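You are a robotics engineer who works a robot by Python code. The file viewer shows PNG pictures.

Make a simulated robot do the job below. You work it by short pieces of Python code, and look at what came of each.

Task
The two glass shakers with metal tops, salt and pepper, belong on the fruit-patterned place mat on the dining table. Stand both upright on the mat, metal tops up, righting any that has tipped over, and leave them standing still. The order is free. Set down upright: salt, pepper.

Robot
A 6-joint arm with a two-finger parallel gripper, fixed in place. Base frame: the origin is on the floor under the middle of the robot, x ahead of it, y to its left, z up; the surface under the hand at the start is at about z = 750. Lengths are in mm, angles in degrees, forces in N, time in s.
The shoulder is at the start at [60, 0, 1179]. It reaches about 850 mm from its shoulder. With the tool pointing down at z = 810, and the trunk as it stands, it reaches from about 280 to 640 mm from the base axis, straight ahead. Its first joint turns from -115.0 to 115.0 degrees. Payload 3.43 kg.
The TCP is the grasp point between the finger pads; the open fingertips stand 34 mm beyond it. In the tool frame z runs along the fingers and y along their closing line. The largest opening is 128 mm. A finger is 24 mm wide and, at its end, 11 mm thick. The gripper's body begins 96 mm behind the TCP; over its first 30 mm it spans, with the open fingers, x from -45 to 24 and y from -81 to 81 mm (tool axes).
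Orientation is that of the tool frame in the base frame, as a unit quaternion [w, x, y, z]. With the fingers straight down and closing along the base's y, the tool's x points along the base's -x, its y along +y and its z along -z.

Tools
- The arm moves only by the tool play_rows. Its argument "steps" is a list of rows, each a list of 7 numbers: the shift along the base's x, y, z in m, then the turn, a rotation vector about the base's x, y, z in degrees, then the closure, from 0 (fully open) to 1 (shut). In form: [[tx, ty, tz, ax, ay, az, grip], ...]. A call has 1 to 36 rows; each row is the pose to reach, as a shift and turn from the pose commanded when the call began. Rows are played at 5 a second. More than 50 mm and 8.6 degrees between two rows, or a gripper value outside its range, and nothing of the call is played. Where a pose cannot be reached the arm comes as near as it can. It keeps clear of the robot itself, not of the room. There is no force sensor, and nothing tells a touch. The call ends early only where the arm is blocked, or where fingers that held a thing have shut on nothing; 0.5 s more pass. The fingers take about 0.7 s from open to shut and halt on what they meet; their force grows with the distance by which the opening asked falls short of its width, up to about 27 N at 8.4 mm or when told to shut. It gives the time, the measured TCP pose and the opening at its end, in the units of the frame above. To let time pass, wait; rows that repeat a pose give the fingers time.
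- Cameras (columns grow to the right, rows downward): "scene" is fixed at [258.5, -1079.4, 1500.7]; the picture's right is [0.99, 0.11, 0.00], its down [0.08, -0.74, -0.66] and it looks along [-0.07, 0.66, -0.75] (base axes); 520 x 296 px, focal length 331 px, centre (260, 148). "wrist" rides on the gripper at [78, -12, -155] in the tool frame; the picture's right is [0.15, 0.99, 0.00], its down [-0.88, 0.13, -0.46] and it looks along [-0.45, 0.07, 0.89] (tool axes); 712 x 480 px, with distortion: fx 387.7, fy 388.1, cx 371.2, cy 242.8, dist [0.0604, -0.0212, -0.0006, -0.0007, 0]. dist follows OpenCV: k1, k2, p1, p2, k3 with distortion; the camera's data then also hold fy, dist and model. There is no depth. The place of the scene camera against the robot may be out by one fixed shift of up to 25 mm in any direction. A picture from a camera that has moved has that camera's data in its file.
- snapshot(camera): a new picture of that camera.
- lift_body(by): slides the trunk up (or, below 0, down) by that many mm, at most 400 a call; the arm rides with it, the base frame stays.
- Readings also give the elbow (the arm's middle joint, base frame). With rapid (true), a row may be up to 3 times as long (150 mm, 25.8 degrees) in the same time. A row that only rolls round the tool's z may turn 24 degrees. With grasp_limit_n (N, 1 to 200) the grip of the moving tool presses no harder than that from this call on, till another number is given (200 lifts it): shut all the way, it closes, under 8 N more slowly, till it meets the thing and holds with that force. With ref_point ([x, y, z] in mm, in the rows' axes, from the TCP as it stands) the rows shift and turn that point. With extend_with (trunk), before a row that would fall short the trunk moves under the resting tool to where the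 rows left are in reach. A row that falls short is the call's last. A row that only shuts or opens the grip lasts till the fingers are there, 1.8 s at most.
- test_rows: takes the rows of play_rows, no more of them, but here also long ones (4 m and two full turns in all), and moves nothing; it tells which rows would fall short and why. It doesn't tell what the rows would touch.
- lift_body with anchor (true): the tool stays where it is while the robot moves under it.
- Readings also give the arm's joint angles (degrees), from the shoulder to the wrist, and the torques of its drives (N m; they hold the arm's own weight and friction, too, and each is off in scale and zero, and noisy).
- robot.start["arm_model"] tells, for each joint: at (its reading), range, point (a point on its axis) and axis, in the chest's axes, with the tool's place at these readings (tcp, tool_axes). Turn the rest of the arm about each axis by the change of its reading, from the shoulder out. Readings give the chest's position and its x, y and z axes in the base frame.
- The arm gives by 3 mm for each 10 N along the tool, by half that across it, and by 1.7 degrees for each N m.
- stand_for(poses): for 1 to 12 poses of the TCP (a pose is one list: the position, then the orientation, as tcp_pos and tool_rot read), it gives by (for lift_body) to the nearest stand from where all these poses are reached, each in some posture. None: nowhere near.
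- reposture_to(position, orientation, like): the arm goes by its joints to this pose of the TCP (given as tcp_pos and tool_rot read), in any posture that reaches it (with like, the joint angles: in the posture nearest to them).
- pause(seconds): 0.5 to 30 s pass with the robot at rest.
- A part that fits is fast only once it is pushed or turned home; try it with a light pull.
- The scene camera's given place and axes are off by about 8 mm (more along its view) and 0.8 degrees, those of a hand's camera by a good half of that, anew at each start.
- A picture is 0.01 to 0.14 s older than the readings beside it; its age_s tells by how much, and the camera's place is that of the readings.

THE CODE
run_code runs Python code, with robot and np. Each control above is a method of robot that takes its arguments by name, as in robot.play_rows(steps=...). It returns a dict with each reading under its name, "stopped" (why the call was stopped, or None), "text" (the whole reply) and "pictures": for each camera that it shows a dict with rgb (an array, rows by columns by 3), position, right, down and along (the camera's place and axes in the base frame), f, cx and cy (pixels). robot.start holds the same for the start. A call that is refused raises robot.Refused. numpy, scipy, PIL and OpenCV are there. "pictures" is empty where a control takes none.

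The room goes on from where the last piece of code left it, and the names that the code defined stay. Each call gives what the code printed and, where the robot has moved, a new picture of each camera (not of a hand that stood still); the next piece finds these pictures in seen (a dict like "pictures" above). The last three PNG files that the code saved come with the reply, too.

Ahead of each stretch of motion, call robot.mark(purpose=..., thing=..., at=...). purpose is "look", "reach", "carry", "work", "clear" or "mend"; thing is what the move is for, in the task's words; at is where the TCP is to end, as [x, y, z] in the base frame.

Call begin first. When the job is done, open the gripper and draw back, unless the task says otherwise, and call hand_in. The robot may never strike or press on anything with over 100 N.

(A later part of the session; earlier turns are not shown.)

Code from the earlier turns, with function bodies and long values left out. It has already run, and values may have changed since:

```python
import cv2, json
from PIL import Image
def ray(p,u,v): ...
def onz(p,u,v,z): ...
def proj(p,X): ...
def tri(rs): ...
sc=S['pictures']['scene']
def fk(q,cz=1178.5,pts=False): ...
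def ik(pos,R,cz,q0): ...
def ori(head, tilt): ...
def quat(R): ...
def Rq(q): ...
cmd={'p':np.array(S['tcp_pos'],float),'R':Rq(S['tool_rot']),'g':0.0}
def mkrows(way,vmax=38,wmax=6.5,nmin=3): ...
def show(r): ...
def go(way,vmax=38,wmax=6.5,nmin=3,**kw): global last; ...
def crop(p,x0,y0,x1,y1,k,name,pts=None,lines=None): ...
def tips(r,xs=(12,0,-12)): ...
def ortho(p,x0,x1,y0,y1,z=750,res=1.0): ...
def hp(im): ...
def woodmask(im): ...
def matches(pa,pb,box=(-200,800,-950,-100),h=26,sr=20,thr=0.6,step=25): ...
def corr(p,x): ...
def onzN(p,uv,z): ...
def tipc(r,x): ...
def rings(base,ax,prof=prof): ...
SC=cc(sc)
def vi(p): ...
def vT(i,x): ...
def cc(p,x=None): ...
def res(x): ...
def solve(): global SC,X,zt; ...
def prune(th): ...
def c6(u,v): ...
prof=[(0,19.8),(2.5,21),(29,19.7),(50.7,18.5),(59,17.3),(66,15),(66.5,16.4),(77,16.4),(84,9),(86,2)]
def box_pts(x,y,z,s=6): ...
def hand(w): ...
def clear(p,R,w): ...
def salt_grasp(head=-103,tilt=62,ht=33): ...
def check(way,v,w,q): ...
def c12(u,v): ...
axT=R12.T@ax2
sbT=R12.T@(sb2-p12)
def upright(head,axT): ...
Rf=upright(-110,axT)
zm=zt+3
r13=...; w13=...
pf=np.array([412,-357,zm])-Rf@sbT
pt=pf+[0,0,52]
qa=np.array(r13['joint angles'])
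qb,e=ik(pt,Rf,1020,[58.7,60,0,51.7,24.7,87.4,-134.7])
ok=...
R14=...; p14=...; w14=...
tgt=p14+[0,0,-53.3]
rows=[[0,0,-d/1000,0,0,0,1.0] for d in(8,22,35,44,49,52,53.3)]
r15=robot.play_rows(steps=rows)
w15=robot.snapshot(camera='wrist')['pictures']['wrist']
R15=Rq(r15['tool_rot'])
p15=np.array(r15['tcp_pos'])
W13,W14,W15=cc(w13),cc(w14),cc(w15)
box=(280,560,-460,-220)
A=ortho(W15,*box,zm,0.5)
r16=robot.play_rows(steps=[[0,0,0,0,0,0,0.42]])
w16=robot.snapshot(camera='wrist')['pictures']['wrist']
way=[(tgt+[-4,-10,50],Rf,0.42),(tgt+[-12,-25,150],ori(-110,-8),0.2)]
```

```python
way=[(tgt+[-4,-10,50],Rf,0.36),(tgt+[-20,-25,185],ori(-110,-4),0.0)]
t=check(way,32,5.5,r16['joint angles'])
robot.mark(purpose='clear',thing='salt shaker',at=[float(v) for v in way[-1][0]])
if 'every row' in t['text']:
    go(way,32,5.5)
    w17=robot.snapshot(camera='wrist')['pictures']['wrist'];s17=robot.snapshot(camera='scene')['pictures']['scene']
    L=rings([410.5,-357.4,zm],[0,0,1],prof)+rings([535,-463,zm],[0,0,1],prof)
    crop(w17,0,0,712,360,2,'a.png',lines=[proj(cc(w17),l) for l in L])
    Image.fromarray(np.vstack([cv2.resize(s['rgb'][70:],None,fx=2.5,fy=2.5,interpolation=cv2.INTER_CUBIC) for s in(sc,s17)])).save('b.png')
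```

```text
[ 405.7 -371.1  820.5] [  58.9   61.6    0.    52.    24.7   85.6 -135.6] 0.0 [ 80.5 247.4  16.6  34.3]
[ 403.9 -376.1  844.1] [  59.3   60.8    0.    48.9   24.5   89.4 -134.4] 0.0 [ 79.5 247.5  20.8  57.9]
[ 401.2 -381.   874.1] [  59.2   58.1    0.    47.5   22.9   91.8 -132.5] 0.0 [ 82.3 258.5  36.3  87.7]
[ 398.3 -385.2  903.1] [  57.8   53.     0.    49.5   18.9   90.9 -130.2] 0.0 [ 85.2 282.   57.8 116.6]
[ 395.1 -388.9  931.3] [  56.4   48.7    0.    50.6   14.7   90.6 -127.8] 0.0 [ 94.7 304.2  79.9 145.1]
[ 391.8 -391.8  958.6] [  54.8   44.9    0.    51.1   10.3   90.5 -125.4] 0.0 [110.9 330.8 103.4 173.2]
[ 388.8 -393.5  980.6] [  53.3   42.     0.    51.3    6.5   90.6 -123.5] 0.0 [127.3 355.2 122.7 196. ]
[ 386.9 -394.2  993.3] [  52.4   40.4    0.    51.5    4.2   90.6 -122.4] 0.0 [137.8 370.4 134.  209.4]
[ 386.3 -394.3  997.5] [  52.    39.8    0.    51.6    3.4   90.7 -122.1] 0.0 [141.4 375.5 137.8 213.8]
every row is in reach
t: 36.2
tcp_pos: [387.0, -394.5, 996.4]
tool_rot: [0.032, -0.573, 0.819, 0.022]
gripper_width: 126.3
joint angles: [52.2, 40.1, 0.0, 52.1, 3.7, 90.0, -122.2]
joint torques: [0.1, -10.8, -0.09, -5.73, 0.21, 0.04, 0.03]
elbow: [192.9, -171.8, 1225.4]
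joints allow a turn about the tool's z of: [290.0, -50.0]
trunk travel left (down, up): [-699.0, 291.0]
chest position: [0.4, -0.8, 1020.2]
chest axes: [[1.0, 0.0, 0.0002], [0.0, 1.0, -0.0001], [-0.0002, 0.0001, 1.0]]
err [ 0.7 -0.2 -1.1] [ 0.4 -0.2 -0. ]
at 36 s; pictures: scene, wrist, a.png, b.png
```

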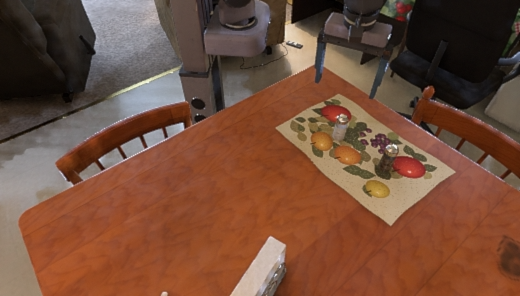

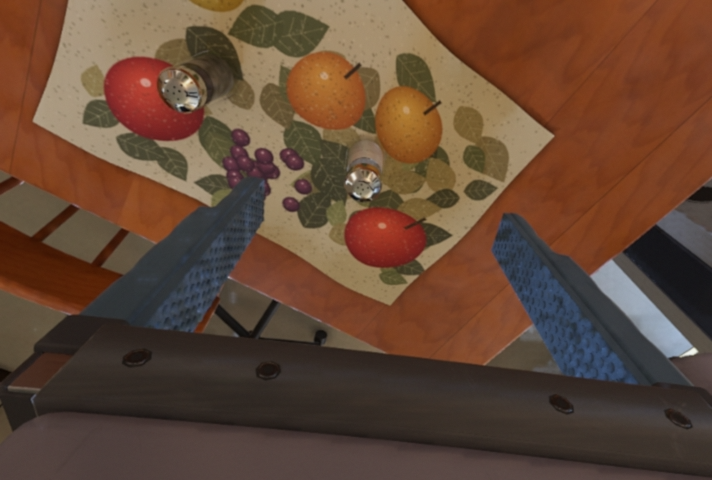

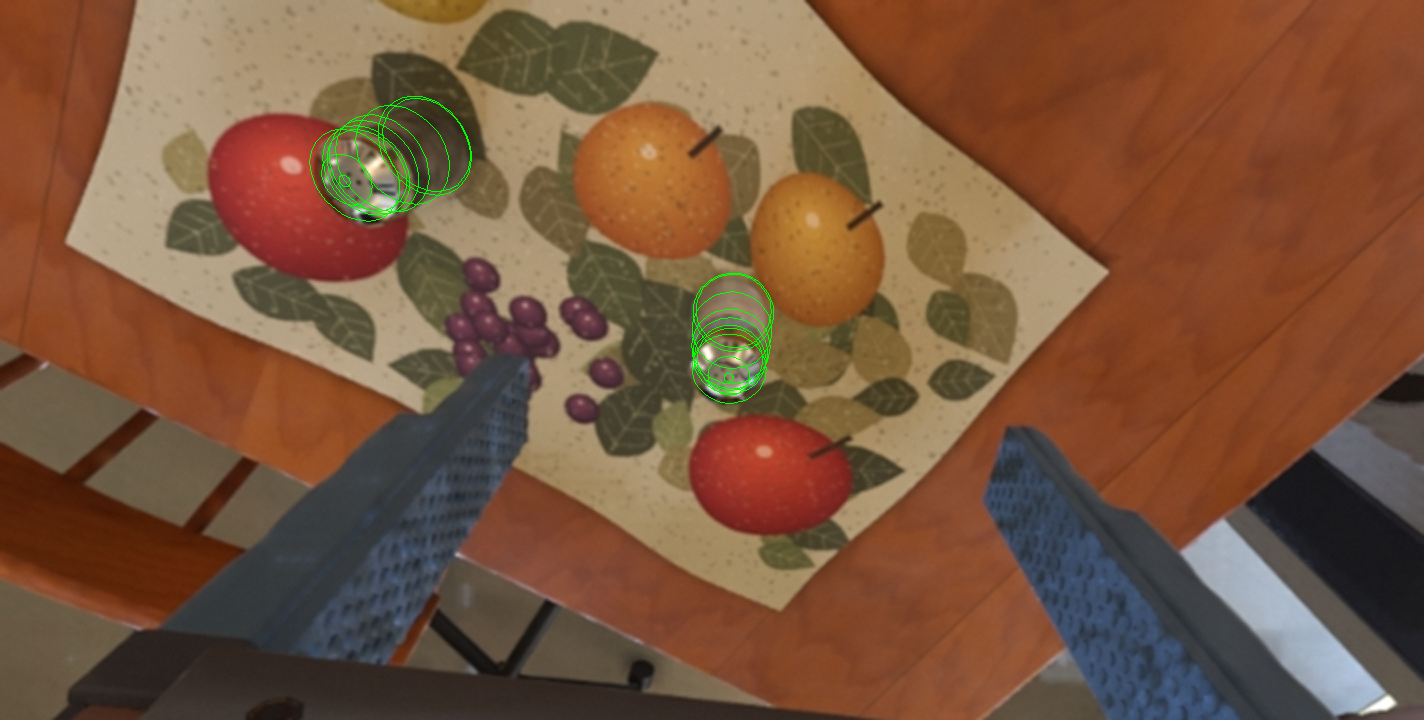

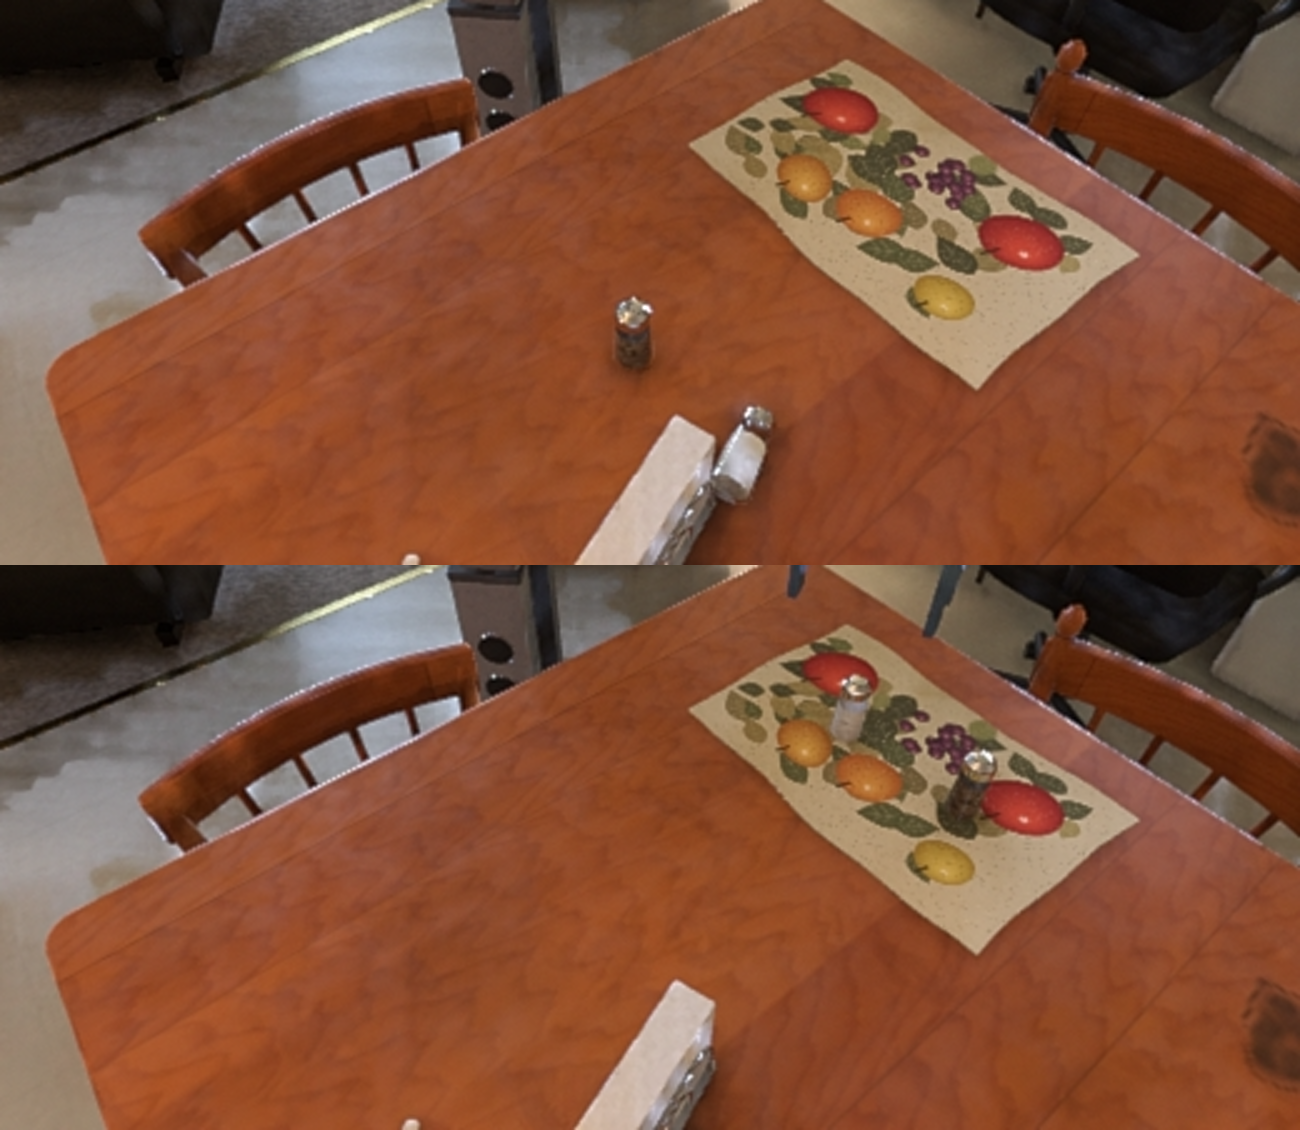

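Request:
hand_in()

```text
Handed in.
```

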